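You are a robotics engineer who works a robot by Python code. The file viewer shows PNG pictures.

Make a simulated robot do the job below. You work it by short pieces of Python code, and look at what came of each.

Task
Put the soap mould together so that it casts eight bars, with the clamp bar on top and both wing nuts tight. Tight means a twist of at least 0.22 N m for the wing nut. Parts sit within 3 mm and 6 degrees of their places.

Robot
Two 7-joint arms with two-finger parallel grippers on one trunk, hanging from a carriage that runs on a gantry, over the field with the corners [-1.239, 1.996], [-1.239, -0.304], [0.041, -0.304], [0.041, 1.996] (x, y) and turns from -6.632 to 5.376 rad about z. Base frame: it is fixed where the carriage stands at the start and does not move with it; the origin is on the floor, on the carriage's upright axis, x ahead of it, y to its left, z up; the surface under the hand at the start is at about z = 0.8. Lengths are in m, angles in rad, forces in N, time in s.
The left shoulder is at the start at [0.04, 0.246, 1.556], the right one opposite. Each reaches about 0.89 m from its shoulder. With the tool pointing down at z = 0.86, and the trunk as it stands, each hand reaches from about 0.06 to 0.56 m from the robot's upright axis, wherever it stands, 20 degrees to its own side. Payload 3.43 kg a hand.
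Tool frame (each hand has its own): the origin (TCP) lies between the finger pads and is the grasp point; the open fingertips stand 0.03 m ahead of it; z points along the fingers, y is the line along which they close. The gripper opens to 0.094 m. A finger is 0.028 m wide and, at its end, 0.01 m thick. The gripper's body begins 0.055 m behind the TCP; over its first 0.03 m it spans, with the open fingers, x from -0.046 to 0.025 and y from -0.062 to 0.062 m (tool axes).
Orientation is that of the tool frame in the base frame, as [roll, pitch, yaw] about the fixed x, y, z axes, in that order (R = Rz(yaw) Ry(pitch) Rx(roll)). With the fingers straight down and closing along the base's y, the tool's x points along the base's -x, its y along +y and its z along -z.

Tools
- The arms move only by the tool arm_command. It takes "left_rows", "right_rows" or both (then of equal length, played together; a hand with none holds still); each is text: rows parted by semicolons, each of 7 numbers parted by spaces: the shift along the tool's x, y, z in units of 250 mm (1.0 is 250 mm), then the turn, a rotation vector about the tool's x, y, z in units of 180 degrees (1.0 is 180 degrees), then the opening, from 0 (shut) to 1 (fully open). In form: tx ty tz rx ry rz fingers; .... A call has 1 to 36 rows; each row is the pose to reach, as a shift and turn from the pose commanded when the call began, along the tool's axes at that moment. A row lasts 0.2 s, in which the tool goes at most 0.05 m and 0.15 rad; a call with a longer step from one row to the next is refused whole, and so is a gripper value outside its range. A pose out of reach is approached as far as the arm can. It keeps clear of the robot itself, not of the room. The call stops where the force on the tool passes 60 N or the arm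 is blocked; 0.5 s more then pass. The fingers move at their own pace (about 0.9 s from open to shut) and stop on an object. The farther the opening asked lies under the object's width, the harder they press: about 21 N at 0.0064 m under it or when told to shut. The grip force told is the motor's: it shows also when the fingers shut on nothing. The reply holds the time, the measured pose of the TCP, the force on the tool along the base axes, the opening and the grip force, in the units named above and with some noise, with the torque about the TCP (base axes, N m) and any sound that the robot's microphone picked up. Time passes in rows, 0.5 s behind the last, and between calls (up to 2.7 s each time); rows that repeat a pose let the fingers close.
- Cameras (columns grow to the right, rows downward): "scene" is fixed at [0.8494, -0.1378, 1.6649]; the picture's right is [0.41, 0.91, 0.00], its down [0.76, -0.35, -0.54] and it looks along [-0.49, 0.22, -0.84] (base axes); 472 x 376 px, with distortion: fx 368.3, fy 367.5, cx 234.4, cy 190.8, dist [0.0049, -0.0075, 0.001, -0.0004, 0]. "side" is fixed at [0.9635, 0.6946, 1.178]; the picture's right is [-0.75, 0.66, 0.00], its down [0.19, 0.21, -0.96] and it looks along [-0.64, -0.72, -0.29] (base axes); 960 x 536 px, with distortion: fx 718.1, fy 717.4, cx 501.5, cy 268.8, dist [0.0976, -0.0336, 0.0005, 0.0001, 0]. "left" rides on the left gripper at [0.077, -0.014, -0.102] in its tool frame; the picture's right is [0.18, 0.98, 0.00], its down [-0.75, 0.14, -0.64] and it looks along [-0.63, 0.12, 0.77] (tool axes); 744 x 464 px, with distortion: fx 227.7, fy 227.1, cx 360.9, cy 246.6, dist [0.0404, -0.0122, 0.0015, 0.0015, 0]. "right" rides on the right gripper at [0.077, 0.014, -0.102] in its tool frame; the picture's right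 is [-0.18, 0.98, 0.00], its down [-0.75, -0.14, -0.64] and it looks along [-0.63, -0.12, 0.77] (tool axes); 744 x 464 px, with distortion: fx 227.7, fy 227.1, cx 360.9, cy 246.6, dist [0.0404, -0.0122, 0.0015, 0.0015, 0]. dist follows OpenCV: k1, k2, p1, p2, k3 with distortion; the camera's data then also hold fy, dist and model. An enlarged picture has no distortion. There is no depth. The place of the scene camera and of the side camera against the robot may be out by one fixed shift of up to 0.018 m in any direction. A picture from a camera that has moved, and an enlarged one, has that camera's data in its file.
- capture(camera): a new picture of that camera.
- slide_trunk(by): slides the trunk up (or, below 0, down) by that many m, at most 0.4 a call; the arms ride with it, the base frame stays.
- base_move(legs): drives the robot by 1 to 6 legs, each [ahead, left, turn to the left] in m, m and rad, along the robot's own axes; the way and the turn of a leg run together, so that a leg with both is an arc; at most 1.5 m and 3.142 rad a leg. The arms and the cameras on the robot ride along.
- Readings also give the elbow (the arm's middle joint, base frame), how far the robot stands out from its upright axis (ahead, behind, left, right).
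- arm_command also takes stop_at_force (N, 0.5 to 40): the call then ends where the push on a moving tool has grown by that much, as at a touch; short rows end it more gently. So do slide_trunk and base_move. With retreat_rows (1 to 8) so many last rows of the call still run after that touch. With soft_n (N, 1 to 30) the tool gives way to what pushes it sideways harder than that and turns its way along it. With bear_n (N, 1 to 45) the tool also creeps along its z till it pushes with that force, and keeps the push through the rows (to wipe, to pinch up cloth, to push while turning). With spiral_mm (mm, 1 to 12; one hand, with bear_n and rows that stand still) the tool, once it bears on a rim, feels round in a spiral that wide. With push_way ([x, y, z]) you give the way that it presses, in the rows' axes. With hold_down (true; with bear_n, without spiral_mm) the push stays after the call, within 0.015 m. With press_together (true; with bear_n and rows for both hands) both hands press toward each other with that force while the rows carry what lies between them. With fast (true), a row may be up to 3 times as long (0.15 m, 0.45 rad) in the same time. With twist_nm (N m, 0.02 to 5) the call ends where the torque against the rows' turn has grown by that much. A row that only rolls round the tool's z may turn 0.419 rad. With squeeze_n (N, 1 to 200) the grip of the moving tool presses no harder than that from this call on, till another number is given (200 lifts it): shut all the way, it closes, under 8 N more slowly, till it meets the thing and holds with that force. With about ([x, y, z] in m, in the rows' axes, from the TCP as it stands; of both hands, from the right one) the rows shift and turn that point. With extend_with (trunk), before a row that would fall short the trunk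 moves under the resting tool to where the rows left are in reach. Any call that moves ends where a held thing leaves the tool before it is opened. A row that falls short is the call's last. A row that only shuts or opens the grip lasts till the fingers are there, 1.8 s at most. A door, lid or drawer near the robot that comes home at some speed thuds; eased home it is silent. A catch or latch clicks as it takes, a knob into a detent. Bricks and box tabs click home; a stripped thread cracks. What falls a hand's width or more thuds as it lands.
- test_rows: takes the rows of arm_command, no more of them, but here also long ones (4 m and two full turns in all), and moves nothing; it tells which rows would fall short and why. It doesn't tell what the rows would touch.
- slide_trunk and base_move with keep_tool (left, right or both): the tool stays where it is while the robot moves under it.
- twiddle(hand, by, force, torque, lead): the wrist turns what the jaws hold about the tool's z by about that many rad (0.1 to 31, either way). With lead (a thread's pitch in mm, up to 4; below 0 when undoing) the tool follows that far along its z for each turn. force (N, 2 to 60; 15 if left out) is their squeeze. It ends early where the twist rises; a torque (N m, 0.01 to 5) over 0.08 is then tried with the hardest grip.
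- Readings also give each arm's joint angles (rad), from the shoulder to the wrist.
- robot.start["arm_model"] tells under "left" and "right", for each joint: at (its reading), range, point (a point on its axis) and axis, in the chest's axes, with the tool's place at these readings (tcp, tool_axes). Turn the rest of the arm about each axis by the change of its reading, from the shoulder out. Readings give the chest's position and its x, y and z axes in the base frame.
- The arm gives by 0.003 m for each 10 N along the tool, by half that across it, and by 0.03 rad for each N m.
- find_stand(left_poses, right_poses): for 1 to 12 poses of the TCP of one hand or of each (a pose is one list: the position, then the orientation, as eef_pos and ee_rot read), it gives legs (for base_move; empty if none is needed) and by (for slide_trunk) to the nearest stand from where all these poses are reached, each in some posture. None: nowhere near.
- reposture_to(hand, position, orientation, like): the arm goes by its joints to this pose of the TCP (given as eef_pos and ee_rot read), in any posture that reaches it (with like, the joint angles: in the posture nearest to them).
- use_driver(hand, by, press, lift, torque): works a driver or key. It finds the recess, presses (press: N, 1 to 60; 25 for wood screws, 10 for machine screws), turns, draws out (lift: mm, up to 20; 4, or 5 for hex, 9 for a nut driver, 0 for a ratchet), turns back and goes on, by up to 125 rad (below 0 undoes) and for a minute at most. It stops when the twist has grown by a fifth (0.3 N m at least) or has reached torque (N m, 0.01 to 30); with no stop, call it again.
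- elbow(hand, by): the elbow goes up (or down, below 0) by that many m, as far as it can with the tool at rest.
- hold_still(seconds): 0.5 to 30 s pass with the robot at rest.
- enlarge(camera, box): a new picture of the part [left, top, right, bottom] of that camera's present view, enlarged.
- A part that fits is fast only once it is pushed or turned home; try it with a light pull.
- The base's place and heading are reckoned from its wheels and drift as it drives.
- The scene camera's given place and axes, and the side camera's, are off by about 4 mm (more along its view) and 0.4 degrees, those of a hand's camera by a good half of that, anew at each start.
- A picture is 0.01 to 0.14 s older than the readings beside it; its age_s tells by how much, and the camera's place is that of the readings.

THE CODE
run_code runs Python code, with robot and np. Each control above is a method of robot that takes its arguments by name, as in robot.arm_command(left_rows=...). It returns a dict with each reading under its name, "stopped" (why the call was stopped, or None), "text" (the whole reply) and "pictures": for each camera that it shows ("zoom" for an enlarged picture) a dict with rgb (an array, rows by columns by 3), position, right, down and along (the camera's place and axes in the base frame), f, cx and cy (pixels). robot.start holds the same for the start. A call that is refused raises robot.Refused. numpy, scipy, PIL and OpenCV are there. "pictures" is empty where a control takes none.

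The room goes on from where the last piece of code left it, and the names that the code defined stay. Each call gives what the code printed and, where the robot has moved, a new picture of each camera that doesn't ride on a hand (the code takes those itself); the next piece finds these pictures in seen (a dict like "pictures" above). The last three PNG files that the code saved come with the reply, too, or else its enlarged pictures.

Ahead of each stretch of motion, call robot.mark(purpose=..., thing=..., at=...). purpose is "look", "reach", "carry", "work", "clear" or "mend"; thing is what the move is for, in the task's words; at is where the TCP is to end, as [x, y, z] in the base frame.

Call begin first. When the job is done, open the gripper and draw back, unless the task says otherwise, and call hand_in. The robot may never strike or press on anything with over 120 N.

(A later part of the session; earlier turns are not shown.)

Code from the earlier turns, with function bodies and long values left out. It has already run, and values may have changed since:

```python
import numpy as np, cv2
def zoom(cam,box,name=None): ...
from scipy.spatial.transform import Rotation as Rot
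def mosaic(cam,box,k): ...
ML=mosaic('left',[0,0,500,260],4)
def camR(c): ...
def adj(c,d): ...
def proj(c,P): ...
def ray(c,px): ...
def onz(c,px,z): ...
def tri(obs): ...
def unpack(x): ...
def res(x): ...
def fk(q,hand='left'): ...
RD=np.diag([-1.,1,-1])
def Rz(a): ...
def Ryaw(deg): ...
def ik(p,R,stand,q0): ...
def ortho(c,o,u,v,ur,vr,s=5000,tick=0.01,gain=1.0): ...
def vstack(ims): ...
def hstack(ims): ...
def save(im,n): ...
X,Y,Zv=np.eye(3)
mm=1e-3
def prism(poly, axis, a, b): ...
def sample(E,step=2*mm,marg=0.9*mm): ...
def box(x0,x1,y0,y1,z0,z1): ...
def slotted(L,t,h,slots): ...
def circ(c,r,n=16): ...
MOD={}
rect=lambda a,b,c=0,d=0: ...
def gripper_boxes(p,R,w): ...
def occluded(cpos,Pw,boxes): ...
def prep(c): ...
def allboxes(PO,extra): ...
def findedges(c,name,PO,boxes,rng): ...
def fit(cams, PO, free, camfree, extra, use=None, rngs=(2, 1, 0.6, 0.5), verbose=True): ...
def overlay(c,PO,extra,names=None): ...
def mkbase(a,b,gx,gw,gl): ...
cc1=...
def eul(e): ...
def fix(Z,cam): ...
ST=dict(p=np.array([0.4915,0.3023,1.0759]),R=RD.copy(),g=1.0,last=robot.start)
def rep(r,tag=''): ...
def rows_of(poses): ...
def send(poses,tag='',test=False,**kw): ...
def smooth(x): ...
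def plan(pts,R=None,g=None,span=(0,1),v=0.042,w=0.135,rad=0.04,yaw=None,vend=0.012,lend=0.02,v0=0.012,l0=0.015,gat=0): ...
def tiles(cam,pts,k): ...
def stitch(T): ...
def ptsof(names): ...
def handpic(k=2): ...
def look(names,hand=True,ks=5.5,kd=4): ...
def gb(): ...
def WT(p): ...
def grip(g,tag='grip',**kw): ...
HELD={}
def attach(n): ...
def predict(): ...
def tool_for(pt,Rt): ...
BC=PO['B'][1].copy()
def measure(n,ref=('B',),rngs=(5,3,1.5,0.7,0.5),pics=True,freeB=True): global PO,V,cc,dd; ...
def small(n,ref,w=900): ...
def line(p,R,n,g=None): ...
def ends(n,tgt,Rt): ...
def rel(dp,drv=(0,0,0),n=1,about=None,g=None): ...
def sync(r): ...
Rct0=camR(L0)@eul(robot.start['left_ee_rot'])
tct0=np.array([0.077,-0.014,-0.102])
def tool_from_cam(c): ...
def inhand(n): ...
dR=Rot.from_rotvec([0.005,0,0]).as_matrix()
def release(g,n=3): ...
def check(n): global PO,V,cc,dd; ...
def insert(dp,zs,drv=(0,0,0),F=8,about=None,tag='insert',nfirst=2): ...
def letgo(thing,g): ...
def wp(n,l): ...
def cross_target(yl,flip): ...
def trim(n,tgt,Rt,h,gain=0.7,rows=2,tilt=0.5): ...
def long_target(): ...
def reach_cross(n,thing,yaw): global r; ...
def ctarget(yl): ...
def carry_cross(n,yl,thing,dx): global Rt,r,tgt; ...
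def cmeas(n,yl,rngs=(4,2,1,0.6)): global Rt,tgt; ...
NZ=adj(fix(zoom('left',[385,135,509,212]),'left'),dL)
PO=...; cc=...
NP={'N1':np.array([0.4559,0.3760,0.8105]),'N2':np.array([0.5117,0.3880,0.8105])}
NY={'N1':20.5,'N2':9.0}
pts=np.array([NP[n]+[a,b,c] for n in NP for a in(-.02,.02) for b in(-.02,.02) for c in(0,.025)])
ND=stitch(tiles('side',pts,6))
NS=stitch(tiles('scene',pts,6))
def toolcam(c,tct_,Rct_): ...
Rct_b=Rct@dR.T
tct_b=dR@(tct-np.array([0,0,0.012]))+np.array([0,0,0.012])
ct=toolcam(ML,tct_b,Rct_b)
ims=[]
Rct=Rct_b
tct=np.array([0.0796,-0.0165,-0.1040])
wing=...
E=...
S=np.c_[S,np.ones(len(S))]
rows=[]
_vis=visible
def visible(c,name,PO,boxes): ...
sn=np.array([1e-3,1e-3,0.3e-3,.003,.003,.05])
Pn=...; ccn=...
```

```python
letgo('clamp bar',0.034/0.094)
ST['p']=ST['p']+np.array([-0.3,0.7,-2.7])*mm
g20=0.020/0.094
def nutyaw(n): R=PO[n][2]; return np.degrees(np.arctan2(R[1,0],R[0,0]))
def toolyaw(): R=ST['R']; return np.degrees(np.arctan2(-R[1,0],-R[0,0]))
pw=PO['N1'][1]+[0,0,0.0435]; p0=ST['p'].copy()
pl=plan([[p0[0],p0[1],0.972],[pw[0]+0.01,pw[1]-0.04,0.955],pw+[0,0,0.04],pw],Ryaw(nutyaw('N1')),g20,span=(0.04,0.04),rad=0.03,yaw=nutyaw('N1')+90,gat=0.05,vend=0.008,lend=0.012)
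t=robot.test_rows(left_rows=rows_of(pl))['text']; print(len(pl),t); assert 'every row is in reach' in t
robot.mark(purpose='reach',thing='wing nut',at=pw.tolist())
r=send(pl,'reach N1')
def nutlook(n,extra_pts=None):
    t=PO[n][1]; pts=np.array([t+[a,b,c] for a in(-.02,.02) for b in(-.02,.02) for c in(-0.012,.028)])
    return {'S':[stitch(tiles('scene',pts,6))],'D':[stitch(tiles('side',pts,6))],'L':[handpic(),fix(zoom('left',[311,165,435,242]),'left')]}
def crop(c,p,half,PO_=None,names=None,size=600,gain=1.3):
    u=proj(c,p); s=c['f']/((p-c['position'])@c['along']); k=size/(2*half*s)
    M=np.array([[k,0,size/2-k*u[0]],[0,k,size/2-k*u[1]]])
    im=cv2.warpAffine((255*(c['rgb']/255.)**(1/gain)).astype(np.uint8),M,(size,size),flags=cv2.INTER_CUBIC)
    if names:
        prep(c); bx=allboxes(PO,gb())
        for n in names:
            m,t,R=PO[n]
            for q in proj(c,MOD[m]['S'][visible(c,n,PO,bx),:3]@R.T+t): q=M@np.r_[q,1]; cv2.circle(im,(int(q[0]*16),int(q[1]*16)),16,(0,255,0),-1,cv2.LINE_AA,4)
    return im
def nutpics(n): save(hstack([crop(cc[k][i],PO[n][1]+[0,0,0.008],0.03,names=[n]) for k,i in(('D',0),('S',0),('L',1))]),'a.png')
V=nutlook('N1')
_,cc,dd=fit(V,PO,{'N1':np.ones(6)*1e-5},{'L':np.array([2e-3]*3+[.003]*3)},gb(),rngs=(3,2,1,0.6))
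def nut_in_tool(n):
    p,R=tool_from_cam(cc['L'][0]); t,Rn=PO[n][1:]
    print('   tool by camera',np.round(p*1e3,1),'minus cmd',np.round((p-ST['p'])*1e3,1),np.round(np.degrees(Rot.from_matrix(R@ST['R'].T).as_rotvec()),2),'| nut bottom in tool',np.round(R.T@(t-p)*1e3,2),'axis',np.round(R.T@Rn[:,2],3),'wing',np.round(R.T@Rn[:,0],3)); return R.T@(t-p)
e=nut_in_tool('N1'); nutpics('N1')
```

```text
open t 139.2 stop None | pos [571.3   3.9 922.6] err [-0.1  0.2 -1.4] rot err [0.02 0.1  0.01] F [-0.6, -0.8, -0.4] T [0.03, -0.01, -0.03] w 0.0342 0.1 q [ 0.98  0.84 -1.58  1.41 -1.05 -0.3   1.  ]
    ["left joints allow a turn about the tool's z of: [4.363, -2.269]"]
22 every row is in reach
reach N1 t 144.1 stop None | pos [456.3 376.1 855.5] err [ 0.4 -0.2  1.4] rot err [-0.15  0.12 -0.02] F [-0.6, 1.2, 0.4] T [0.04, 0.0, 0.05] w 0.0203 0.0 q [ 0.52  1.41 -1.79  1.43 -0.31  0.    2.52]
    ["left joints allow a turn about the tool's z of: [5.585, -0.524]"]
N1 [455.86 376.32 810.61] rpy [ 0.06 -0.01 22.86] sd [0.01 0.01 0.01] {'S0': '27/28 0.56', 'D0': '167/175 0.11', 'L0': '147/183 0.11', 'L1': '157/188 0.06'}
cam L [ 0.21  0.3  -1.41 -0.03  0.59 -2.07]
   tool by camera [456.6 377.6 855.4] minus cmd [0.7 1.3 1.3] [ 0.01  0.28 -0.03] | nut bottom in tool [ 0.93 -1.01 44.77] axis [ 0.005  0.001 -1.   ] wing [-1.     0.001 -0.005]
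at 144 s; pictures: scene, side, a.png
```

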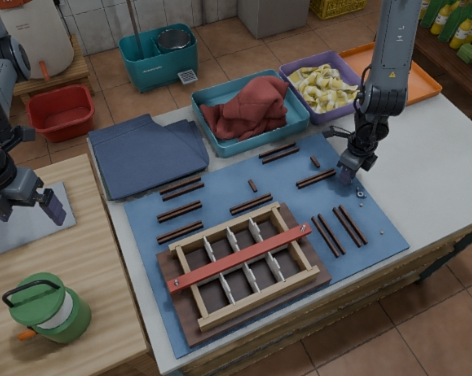

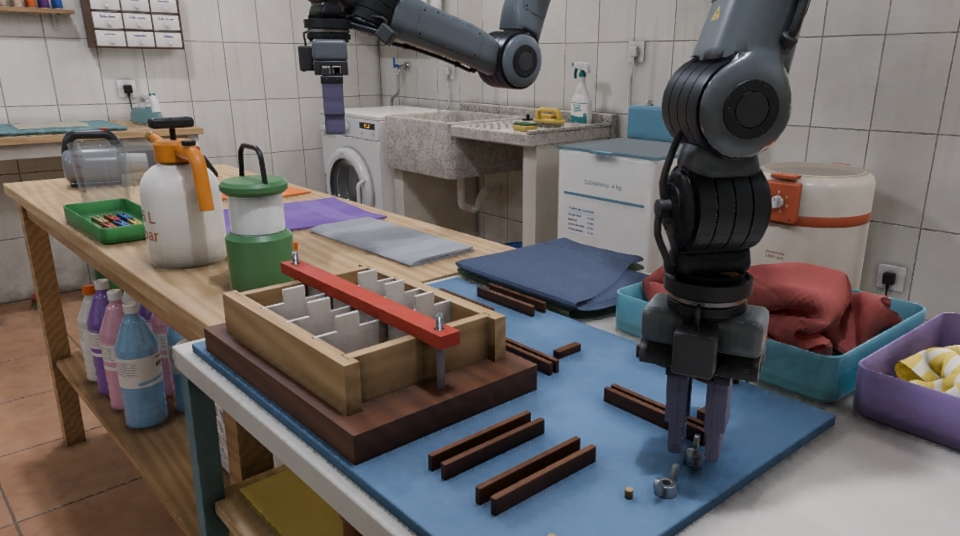

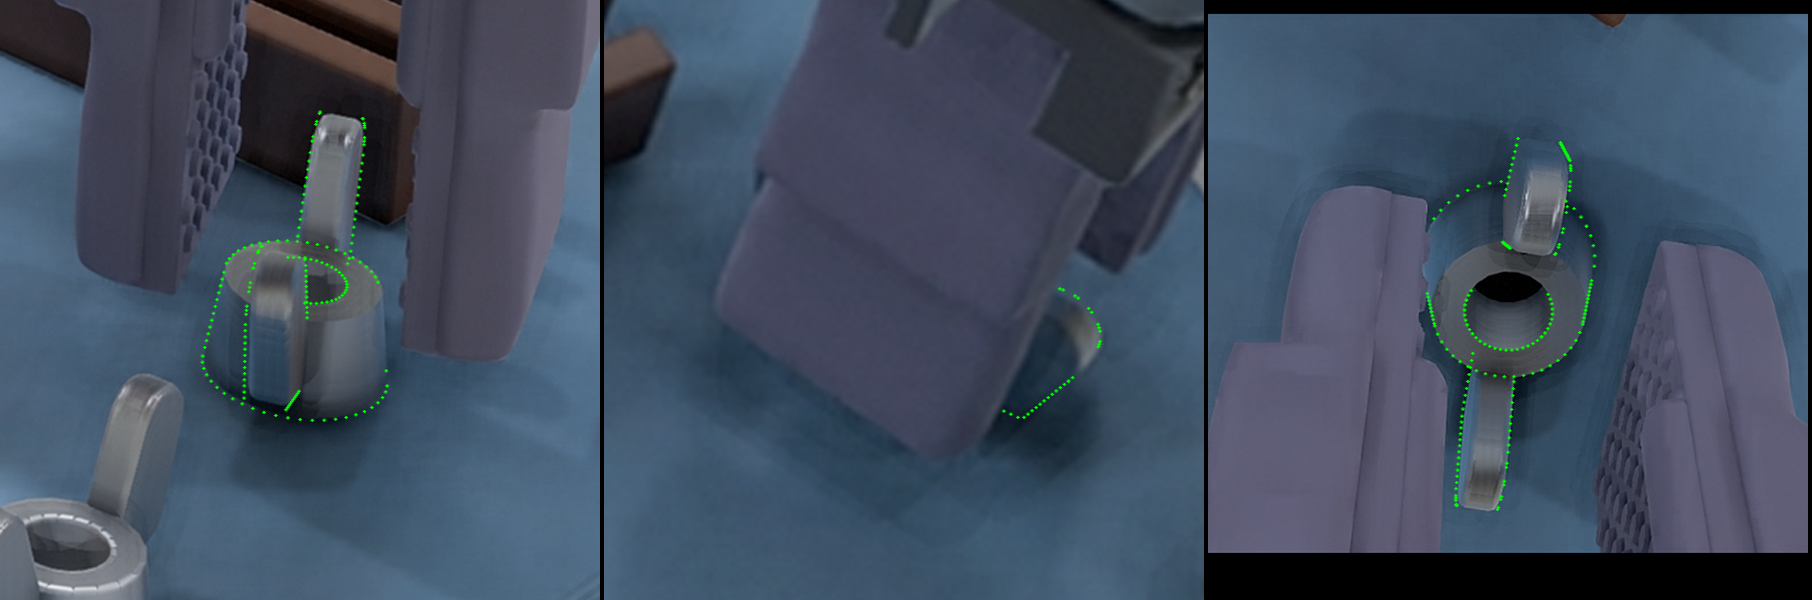

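```python
dp=ST['R']@np.array([0.6,-0.7,2.2])
pl=rel(dp); pl+=[(pl[-1][0],pl[-1][1],0)]
r=send(pl,'grip')
V=nutlook('N1')
PO,cc,dd=fit(V,PO,{'N1':np.array([1e-3,1e-3,.3e-3,.01,.01,.03])},{'L':np.array([2e-3]*3+[.003]*3)},gb(),rngs=(3,2,1,0.6))
e=nut_in_tool('N1'); nutpics('N1')
```

```text
grip t 145.1 stop None | pos [455.3 374.5 853.3] err [-0.3 -0.9  1.4] rot err [-0.15  0.12 -0.02] F [0.0, -0.1, 0.0] T [0.01, -0.03, 0.0] w 0.0033 21.1 q [ 0.52  1.4  -1.79  1.43 -0.31 -0.    2.52]
    ["left joints allow a turn about the tool's z of: [5.585, -0.524]"]
N1 [455.81 375.49 810.8 ] rpy [ 0.18 -0.04 23.19] sd [0.21 0.18 0.17] {'S0': '23/23 0.14', 'D0': '56/56 0.05', 'L0': '12/25 0.08', 'L1': '12/25 0.05'}
cam L [ 0.08  0.53 -0.17  0.33  0.09 -0.01]
   tool by camera [455.6 375.3 853.1] minus cmd [-0.  -0.2  1.2] [0.01 0.23 0.01] | nut bottom in tool [-0.45  0.03 42.28] axis [ 0.004 -0.001 -1.   ] wing [-1.     0.006 -0.004]
at 145 s; pictures: scene, side, a.png
```

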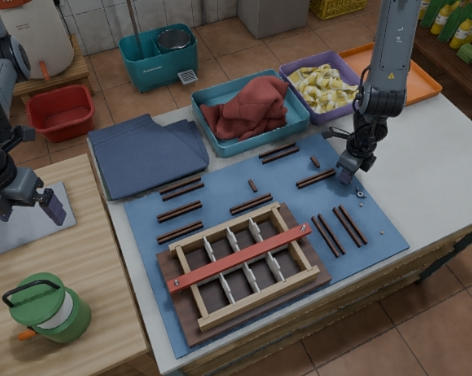

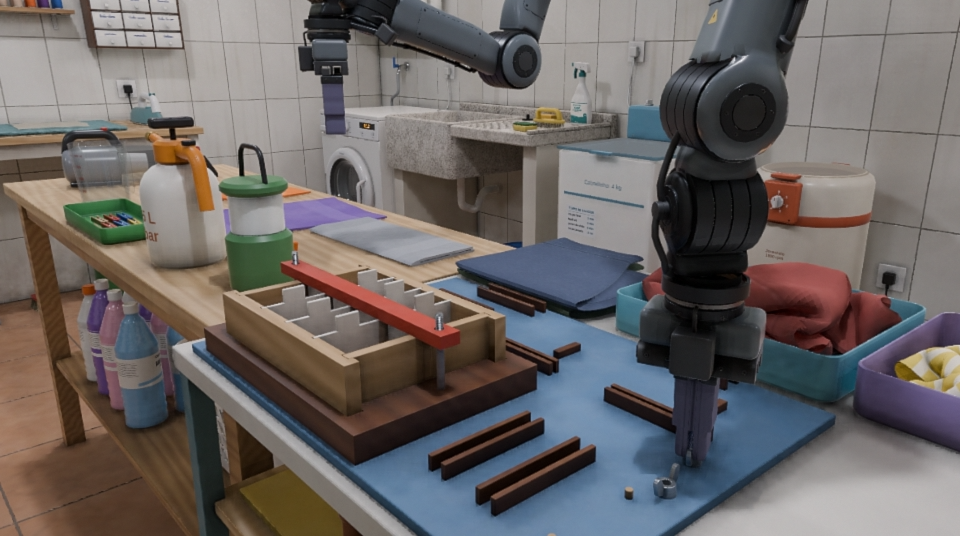

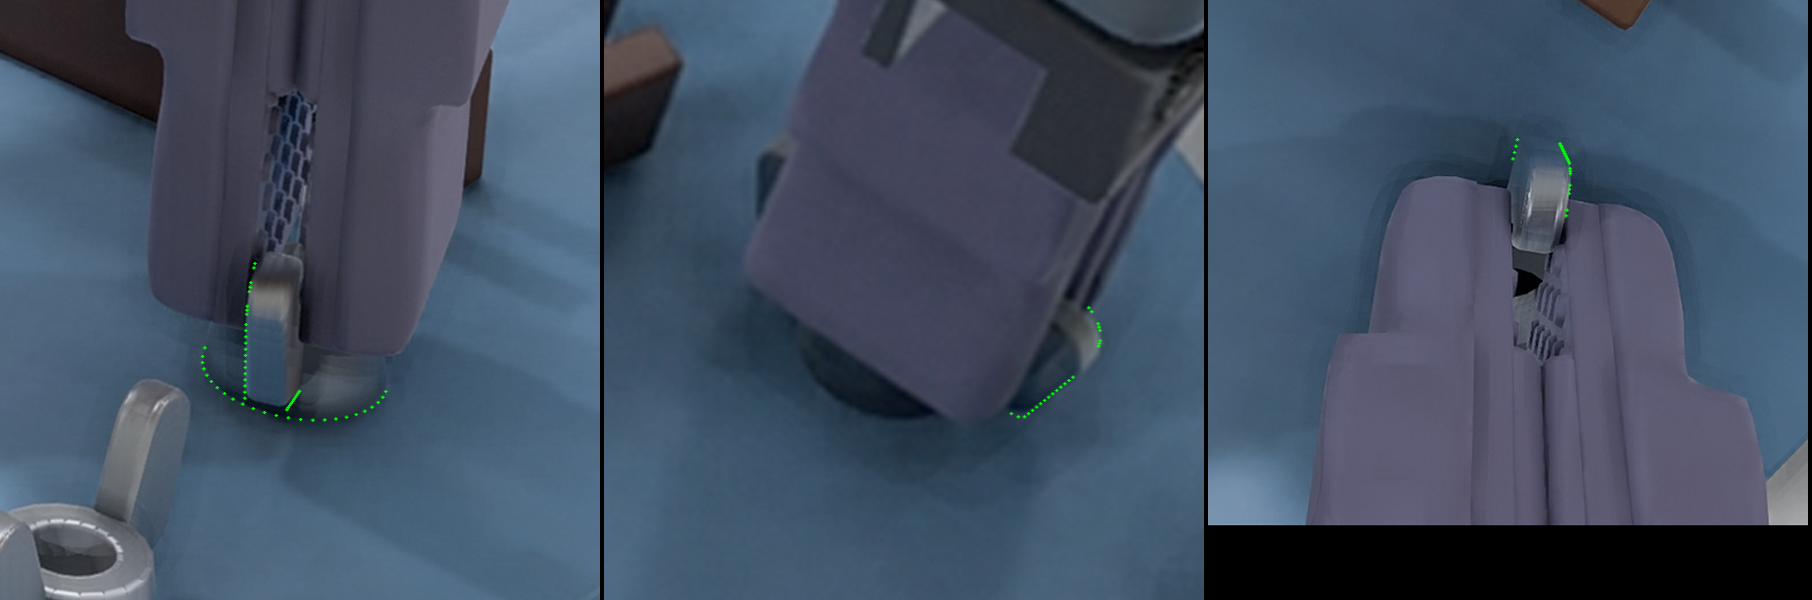

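```python
NH=np.array([-0.45,0,42.3])*mm
HELD.clear(); HELD.update(n='N1',t=NH.copy(),R=RD.T.copy())
S1=np.array([BC[0],BC[1]+0.152,0.9205]); S2=np.array([BC[0],BC[1]-0.152,0.9205])
R=Rot.from_rotvec(np.radians([0,-0.15,0])).as_matrix()@Ryaw(12); p=S1+[0,0,0.008]-R@NH; p0=ST['p'].copy()
pl=plan([[p0[0],p0[1],0.93],[p[0]-0.015,p[1]+0.03,1.003],[p[0],p[1],1.0],p],R,span=(0.03,0.04),rad=0.04,v0=0.012,l0=0.01,vend=0.007,lend=0.014)
print([np.round(a[0],3).tolist() for a in pl])
robot.mark(purpose='carry',thing='wing nut',at=(p-[0,0,0.009]).tolist())
r=send(pl,'carry'); assert r['stopped'] is None
def nutmeas(n,S_,rngs=(3,2,1,0.6)):
    global V,PO,cc,dd
    predict(); V=nutlook(n)
    keep={k:v for k,v in PO.items() if k!=n}
    _,c1,dd=fit({'L':V['L']},keep,{},{'L':np.array([2e-3]*3+[.004]*3)},gb(),rngs=rngs,verbose=False)
    p,R=tool_from_cam(c1['L'][0]); pn=p+R@NH
    print('   tool by camera minus cmd',np.round((p-ST['p'])*1e3,1),'tilt',np.round(np.degrees([-R[1,2]*-1,R[0,2]*-1]),2),'-> nut minus stud',np.round((pn-S_)*1e3,2),'camL',np.round(dd['L']*1e3,1))
    PO[n][1]=pn; PO[n][2]=R@RD.T
    PO,cc,_=fit({k:V[k] for k in 'SD'},PO,{n:np.array([1e-3,1e-3,1e-3,.005,.005,.02])},{},gb(),rngs=(1.5,1,0.6))
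    cc['L']=c1['L']; print('   fixed cameras: nut minus stud',np.round((PO[n][1]-S_)*1e3,2)); nutpics(n); return p,R
pt,Rtool=nutmeas('N1',S1); save(overlay(cc['L'][0],PO,gb()),'b.png')
```

```text
[[0.456, 0.375, 0.863], [0.456, 0.375, 0.879], [0.457, 0.374, 0.907], [0.468, 0.353, 0.937], [0.485, 0.321, 0.951], [0.502, 0.289, 0.964], [0.52, 0.256, 0.977], [0.538, 0.224, 0.99], [0.555, 0.192, 1.0], [0.566, 0.171, 1.001], [0.57, 0.162, 0.991], [0.571, 0.16, 0.984], [0.571, 0.159, 0.977], [0.571, 0.159, 0.971]]
carry t 148.3 stop None | pos [569.5 158.6 971.2] err [-1.7 -0.5  0.4] rot err [ 0.07 -0.01  0.18] F [0.5, -0.1, -1.0] T [-0.04, 0.01, 0.0] w 0.0033 21.0 q [ 0.88  1.26 -1.46  1.64 -1.02 -0.23  2.6 ]
    ["left joints allow a turn about the tool's z of: [5.76, -0.349]"]
   tool by camera minus cmd [-1.2  0.1  0.8] tilt [ 0.1  -0.24] -> nut minus stud [-1.11  0.17  8.78] camL [-0.8  0.4 -0.8 -0.2 -1.4 -1. ]
N1 [569.9  159.3  929.41] rpy [ 0.04 -0.27 12.74] sd [0.18 0.28 0.16] {'S0': '20/20 0.31', 'D0': '57/57 0.07'}
   fixed cameras: nut minus stud [-1.9   0.1   8.91]
at 148 s; pictures: scene, side, a.png, b.png
```

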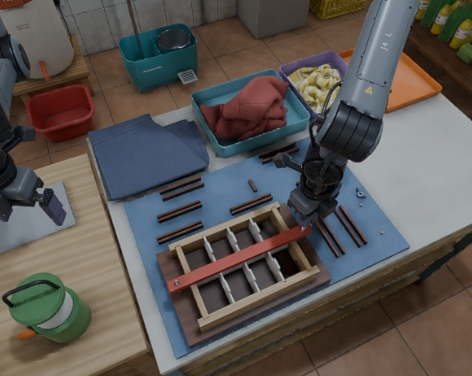

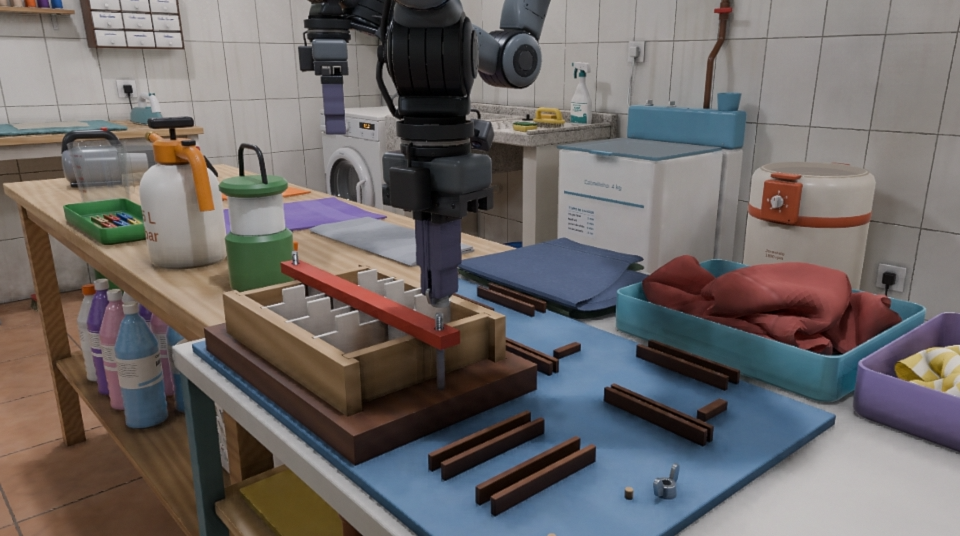

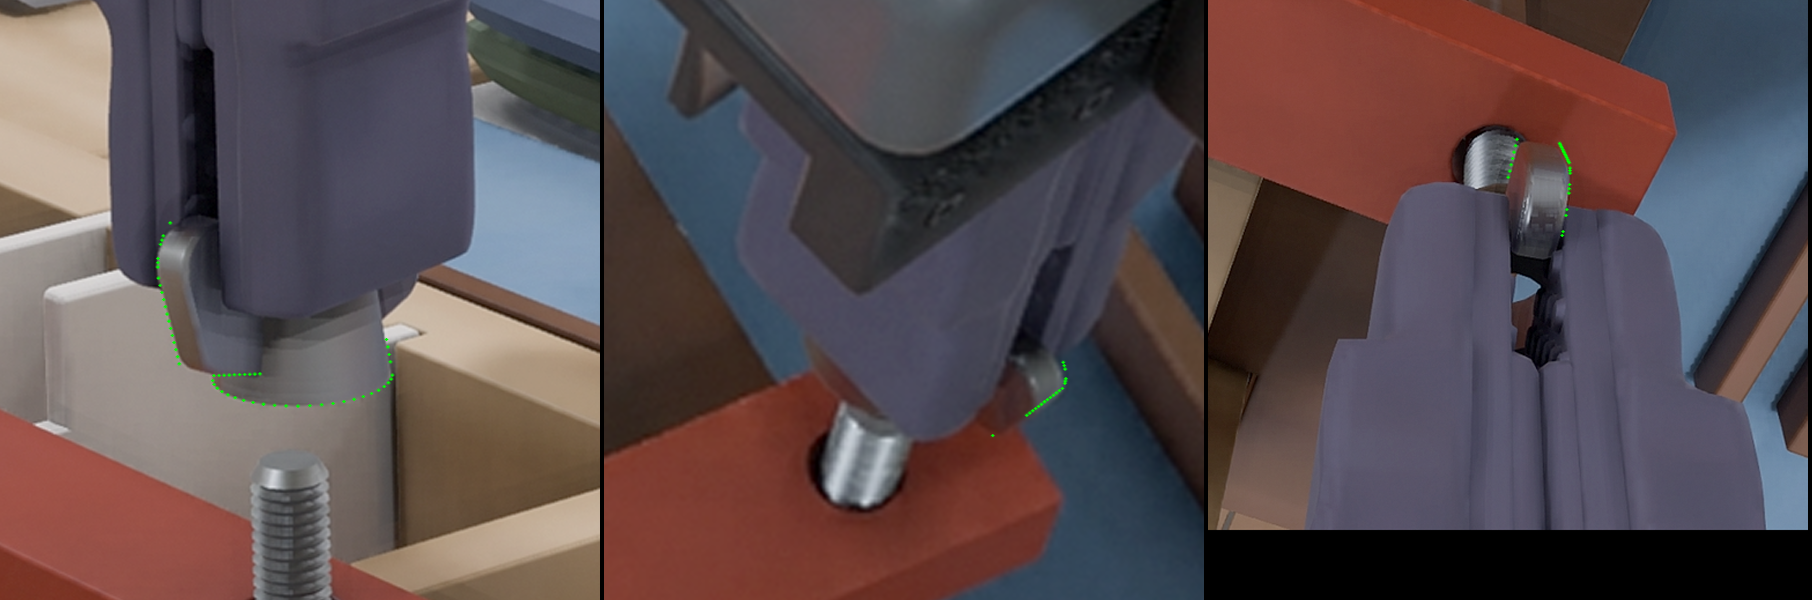

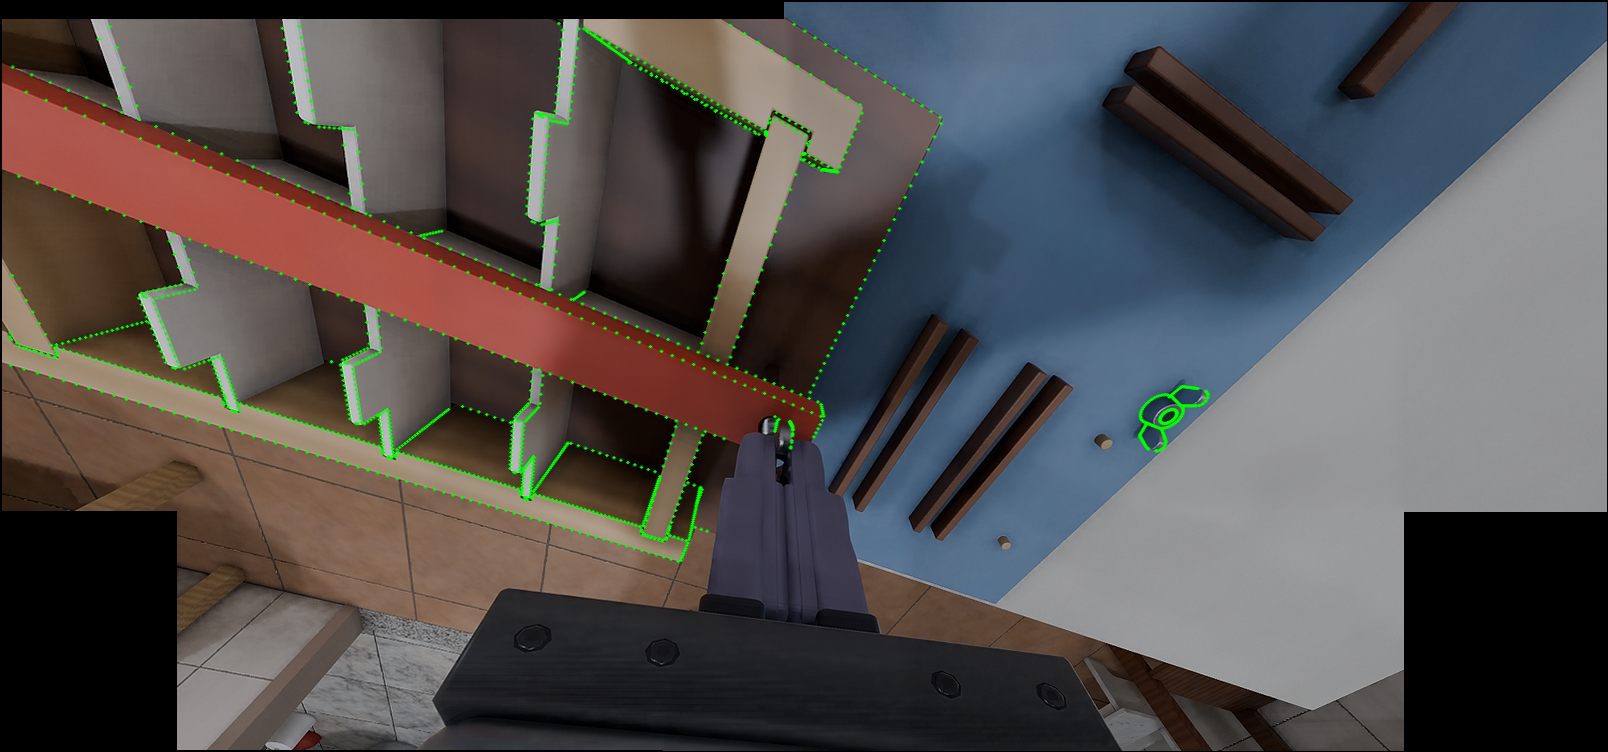

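```python
r=send(rel((1.4,0,-7.4),(-0.05,0.15,0),n=2,about=PO['N1'][1]),'trim')
pt,Rtool=nutmeas('N1',S1)
```

```text
trim t 149.0 stop None | pos [571.3 158.  965.2] err [-1.5 -1.1  1.8] rot err [ 0.12 -0.16  0.18] F [0.6, -0.5, 0.3] T [0.0, 0.01, 0.01] w 0.0033 21.2 q [ 0.87  1.25 -1.46  1.61 -1.01 -0.23  2.58]
    ["left joints allow a turn about the tool's z of: [5.76, -0.349]"]
   tool by camera minus cmd [-0.6 -0.2  0.6] tilt [ 0.08 -0.23] -> nut minus stud [ 1.01 -0.05  1.21] camL [-0.3  0.6 -1.9 -0.6 -0.8 -1.6]
N1 [572.03 159.02 921.77] rpy [ 0.04 -0.26 12.74] sd [0.16 0.27 0.14] {'S0': '23/23 0.12', 'D0': '59/59 0.08'}
   fixed cameras: nut minus stud [ 0.23 -0.18  1.27]
at 149 s; pictures: scene, side, a.png
```

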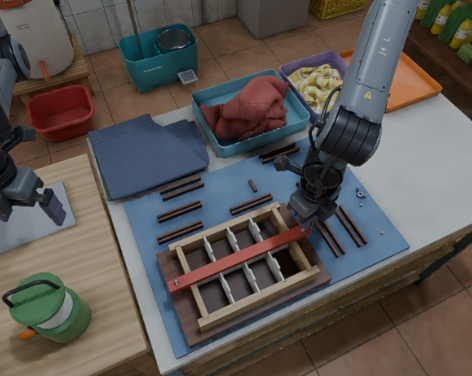

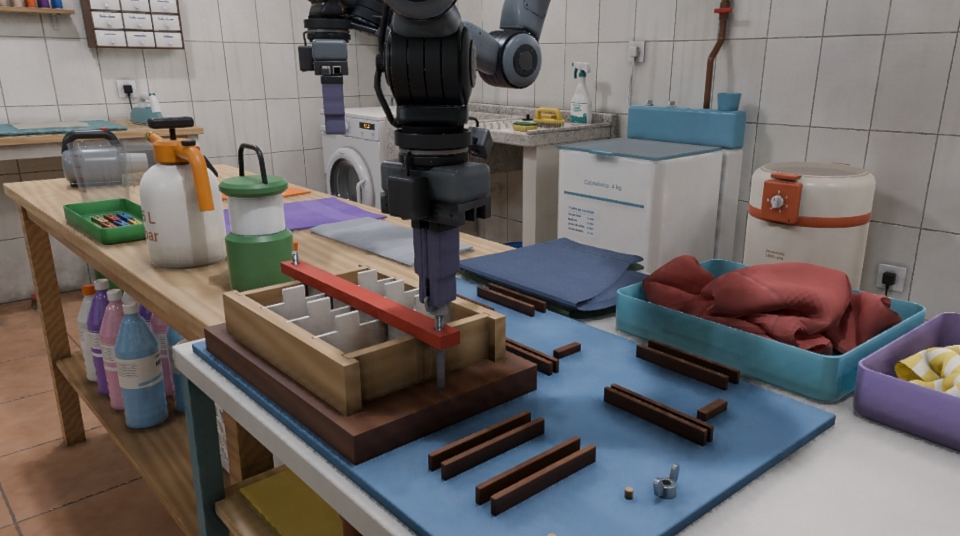

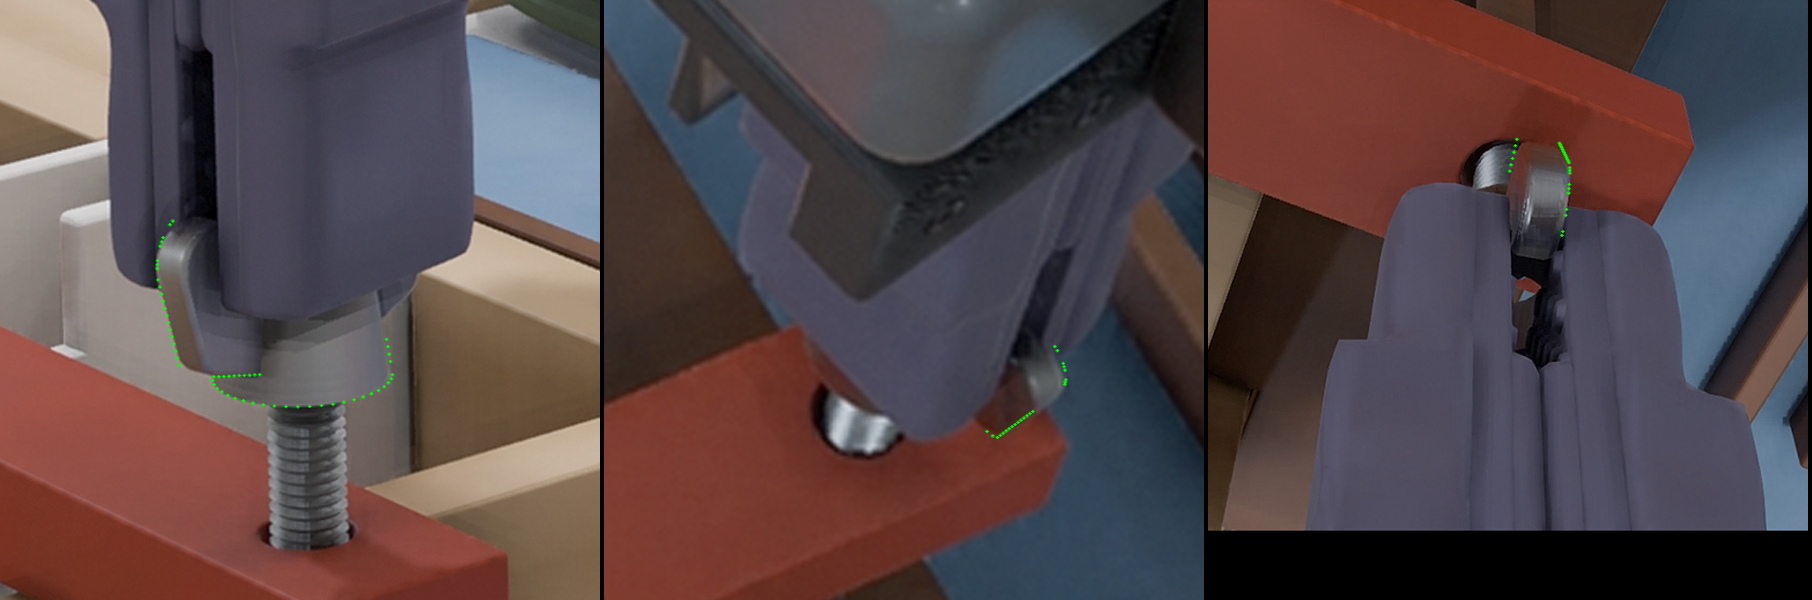

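```python
r=insert((-0.1,0.1,-1.0),(2,3,4,5,6,7),F=3,nfirst=1)
pt,Rtool=nutmeas('N1',S1)
```

```text
insert t 150.6 stop stopped in row 5 (left hand): the force on the tool changed by as much as was asked; the commanded pose now lies on the row's line, as far along as the tool got | pos [571.6 158.4 963.1] err [-1.1 -0.8  6.7] rot err [ 0.05 -0.18  0.18] F [-0.4, -0.2, -0.1] T [0.0, 0.01, 0.0] w 0.0033 21.0 q [ 0.86  1.24 -1.46  1.61 -1.   -0.23  2.58]
    ["left joints allow a turn about the tool's z of: [5.76, -0.349]", "stopped in row 5 (left hand): the force on the tool changed by as much as was asked; the commanded pose now lies on the row's line, as far along as the tool got"]
   tool by camera minus cmd [ 0.2 -0.2  0.7] tilt [ 0.06 -0.25] -> nut minus stud [ 1.65 -0.01 -0.78] camL [ 0.2  0.9 -0.8  1.2 -1.7 -2.1]
N1 [572.63 158.95 919.71] rpy [ 0.01 -0.27 12.82] sd [0.15 0.26 0.14] {'S0': '24/24 0.13', 'D0': '59/59 0.09'}
   fixed cameras: nut minus stud [ 0.83 -0.25 -0.79]
at 151 s; pictures: scene, side, a.png
```

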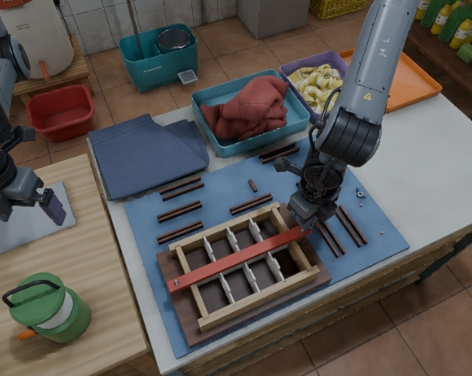

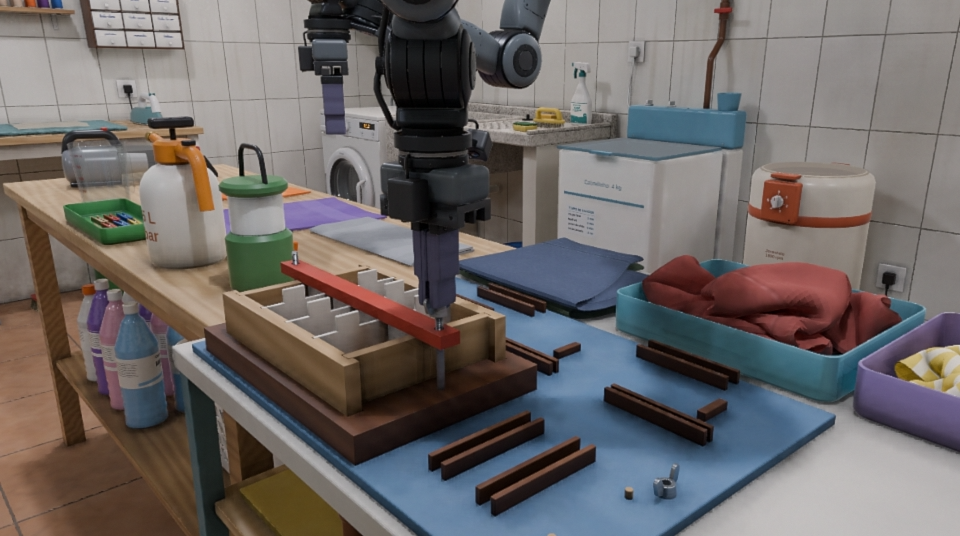

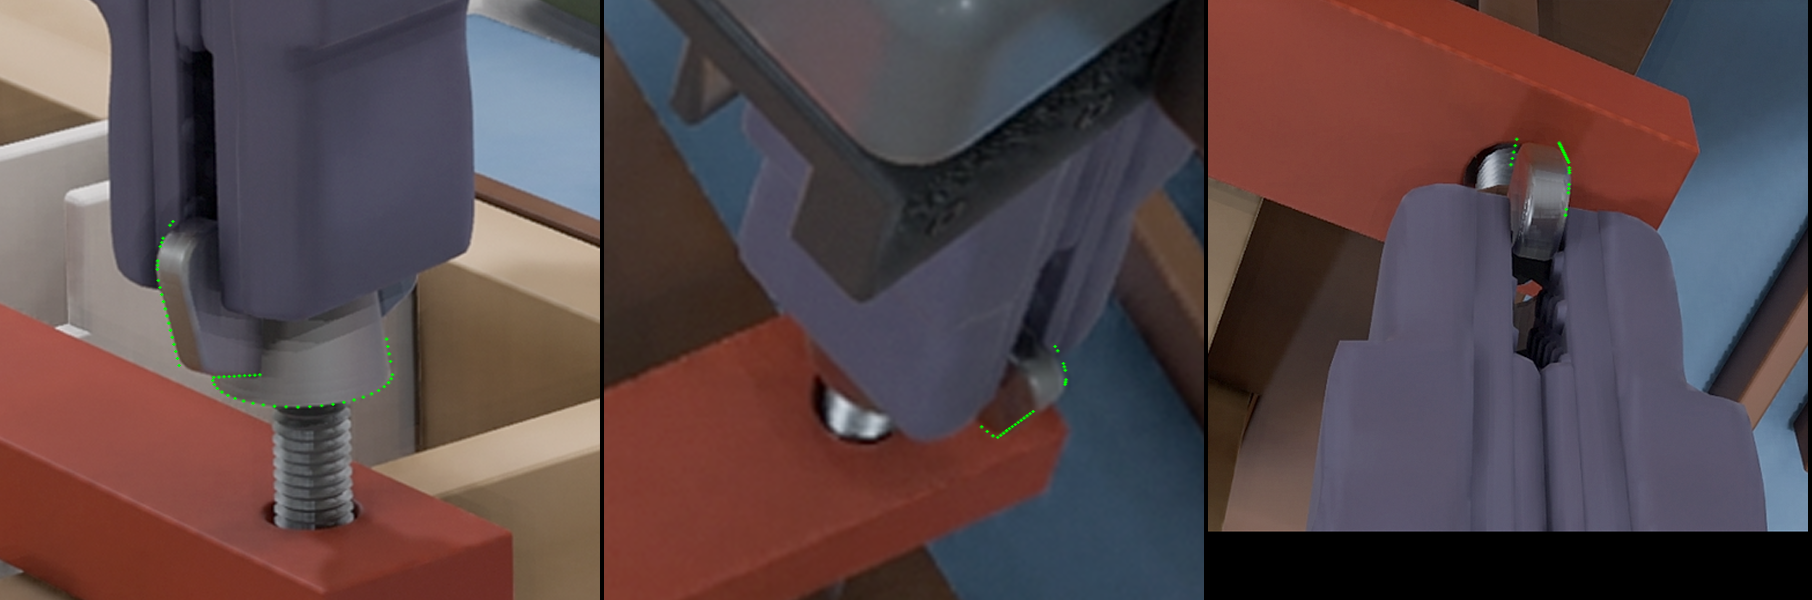

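```python
robot.mark(purpose='work',thing='wing nut',at=(ST['p']+[-0.0006,0,-0.002]).tolist())
r=insert((-0.65,0.2,-0.4),(1.2,2,3,4,5),F=4,nfirst=1)
pt,Rtool=nutmeas('N1',S1)
```

```text
insert t 152.2 stop None | pos [571.7 158.3 958.5] err [-0.3 -1.1  2.2] rot err [ 0.08 -0.29  0.18] F [-0.7, 0.2, -0.6] T [0.0, -0.01, 0.0] w 0.0033 21.3 q [ 0.86  1.24 -1.46  1.6  -1.   -0.23  2.57]
    ["left joints allow a turn about the tool's z of: [5.76, -0.349]"]
   tool by camera minus cmd [-0.1 -0.1  1.4] tilt [ 0.07 -0.26] -> nut minus stud [ 0.72  0.28 -5.08] camL [-0.8  0.5 -1.2  1.3 -0.6 -1. ]
N1 [571.78 159.37 915.51] rpy [ 0.02 -0.28 12.8 ] sd [0.16 0.26 0.14] {'S0': '23/23 0.13', 'D0': '58/58 0.07'}
   fixed cameras: nut minus stud [-0.02  0.17 -4.99]
at 152 s; pictures: scene, side, a.png
```

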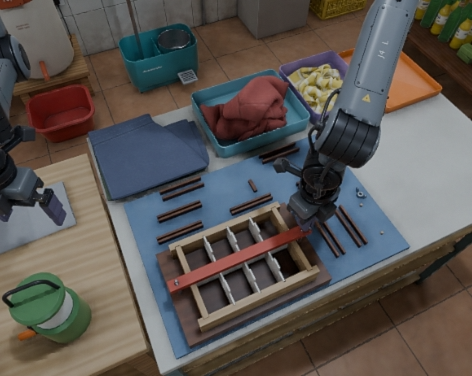

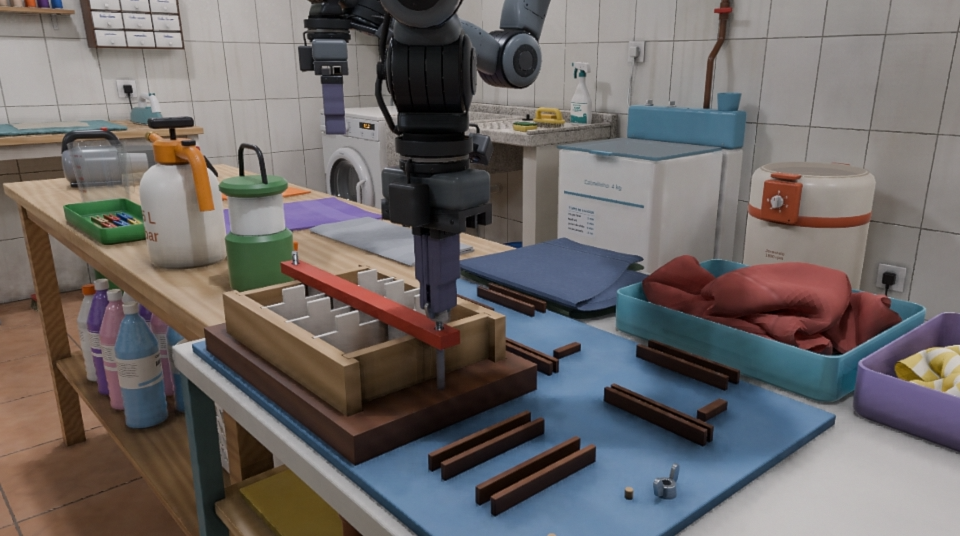

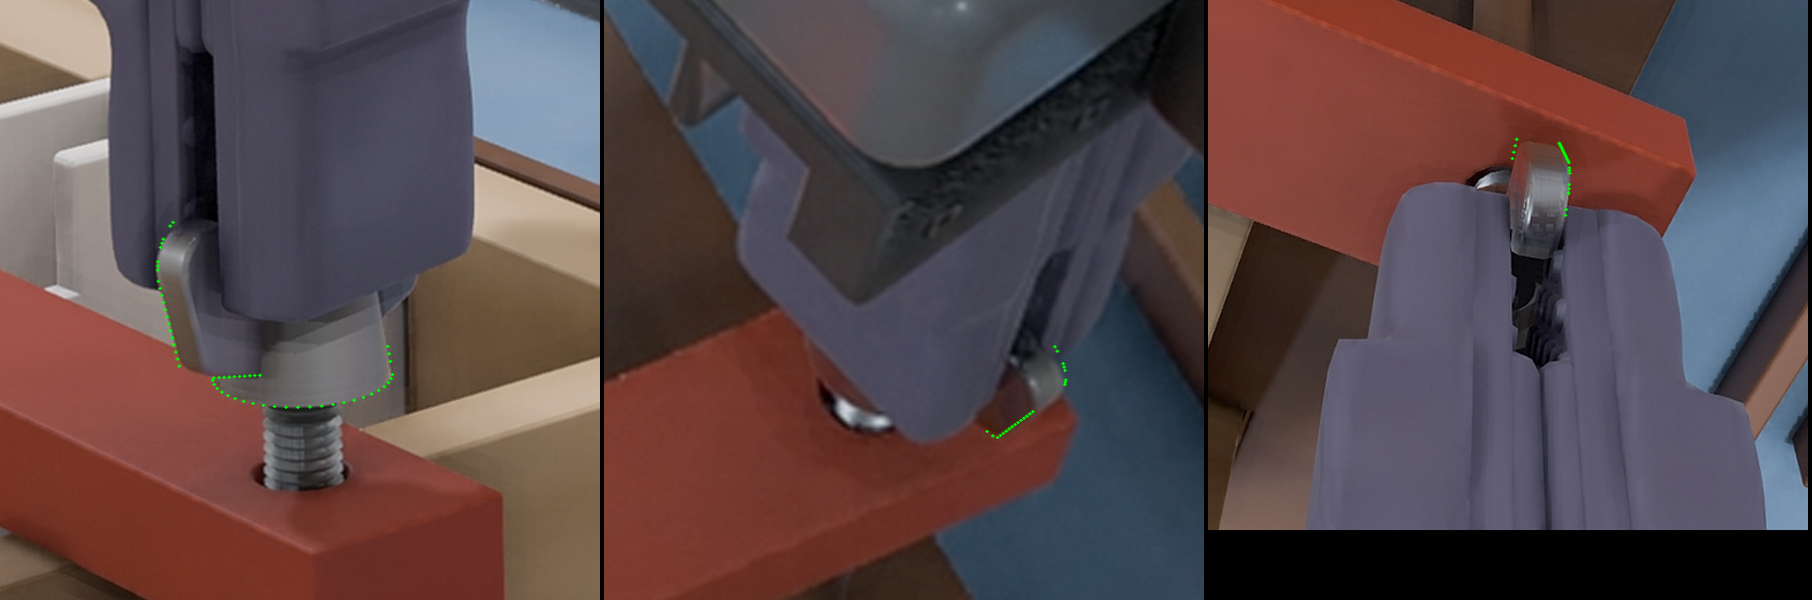

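```python
r=insert((0,0,-1.0),(2,3,4,5,6,6.8),F=4,nfirst=1)
pt,Rtool=nutmeas('N1',S1)
```

```text
insert t 154.2 stop stopped in row 7 (left hand): the force on the tool changed by as much as was asked; the commanded pose now lies on the row's line, as far along as the tool got | pos [571.2 157.4 952.6] err [-0.8 -2.   3.1] rot err [ 0.05 -0.18  0.18] F [-0.6, 0.0, 0.5] T [-0.03, 0.02, -0.02] w 0.0033 21.3 q [ 0.85  1.23 -1.47  1.58 -0.98 -0.23  2.57]
    ["left joints allow a turn about the tool's z of: [5.76, -0.524]", "stopped in row 7 (left hand): the force on the tool changed by as much as was asked; the commanded pose now lies on the row's line, as far along as the tool got"]
   tool by camera minus cmd [-0.1 -0.3  1.7] tilt [ 0.02 -0.18] -> nut minus stud [  0.72   0.09 -10.72] camL [ 0.2  1.3 -0.7 -0.5 -3.  -0.6]
N1 [571.56 159.04 909.62] rpy [-0.01 -0.18 12.73] sd [0.15 0.27 0.14] {'S0': '23/23 0.10', 'D0': '56/57 0.09'}
   fixed cameras: nut minus stud [ -0.24  -0.16 -10.88]
at 154 s; pictures: scene, side, a.png
```

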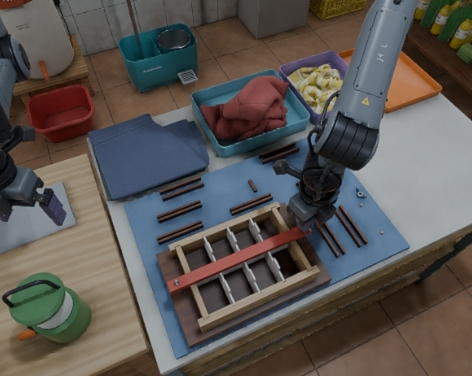

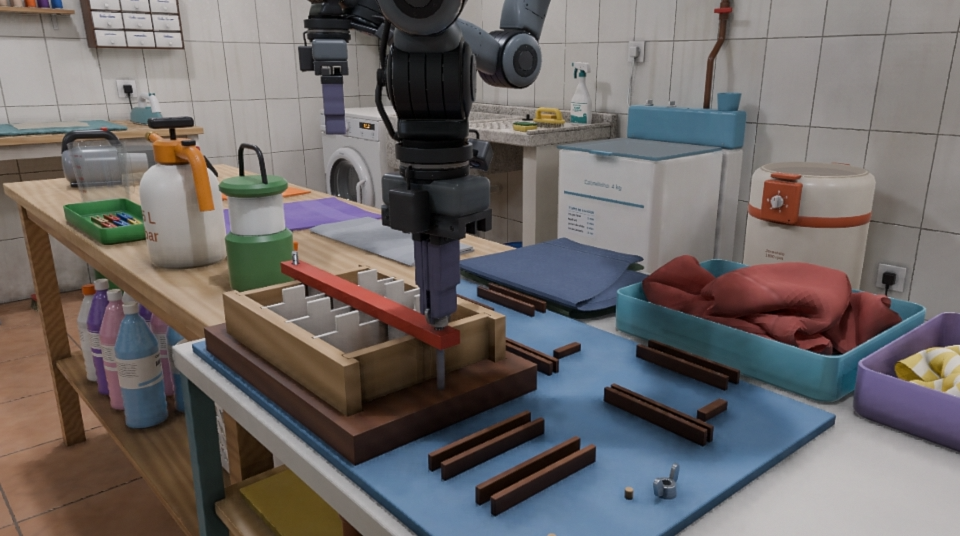

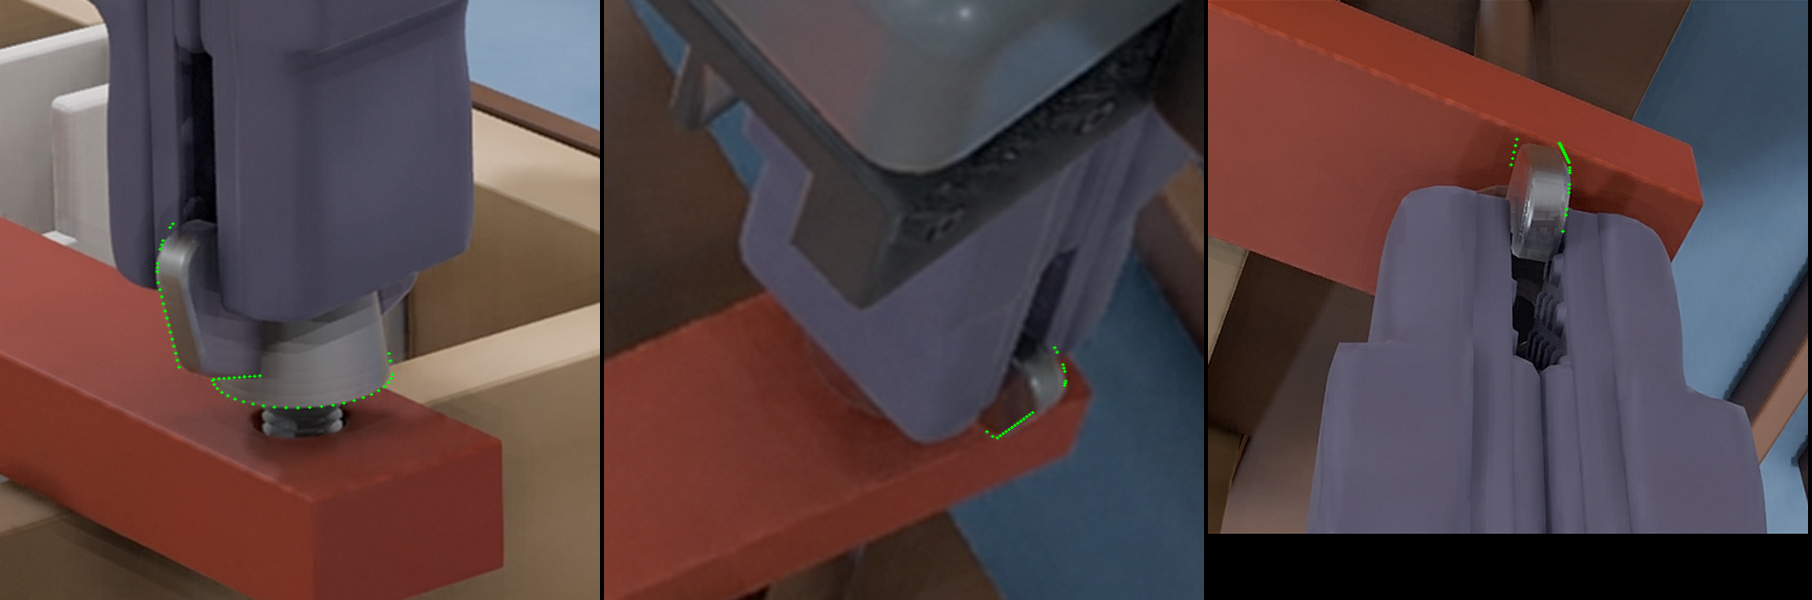

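```python
def roll(deg,n,g=None,dz=0.0,a0=0.0,p=None):
    g=ST['g'] if g is None else g; p=ST['p'] if p is None else p; ax=ST['R'][:,2]
    return [(p-np.array([0,0,dz*mm*k/n]),ax*np.radians(a0+deg*k/n),g) for k in range(1,n+1)]
pl=roll(5,1,dz=0.8); pl+=roll(280,16,a0=5,p=pl[-1][0])
t=robot.test_rows(left_rows=rows_of(pl))['text']; print(t); assert 'every row is in reach' in t
robot.mark(purpose='work',thing='wing nut',at=pl[-1][0].tolist())
r=send(pl,'turn',twist_nm=0.15)
print(toolyaw())
pt,Rtool=nutmeas('N1',S1)
```

```text
every row is in reach
turn t 158.0 stop None | pos [570.7 157.8 952.3] err [-1.3 -1.6  2.7] rot err [ 0.05  0.03 -0.05] F [-0.1, -0.6, 4.6] T [0.01, 0.0, 0.05] w 0.0033 21.3 q [ 1.25  1.2  -2.02  1.6  -0.83 -0.13 -2.3 ]
    ["left joints allow a turn about the tool's z of: [0.698, -5.411]"]
87.00006430960397
   tool by camera minus cmd [-0.5  0.   1.9] tilt [ 0.07 -0.18] -> nut minus stud [ -0.14   0.75 -11.26] camL [ 0.2 -0.3 -0.   1.9 -1.2 -1.1]
N1 [572.23 159.37 908.86] rpy [-0.14 -0.09 86.63] sd [0.17 0.2  0.12] {'S0': '24/24 0.14', 'D0': '56/57 0.04'}
   fixed cameras: nut minus stud [  0.43   0.17 -11.64]
at 158 s; pictures: scene, side, a.png
```

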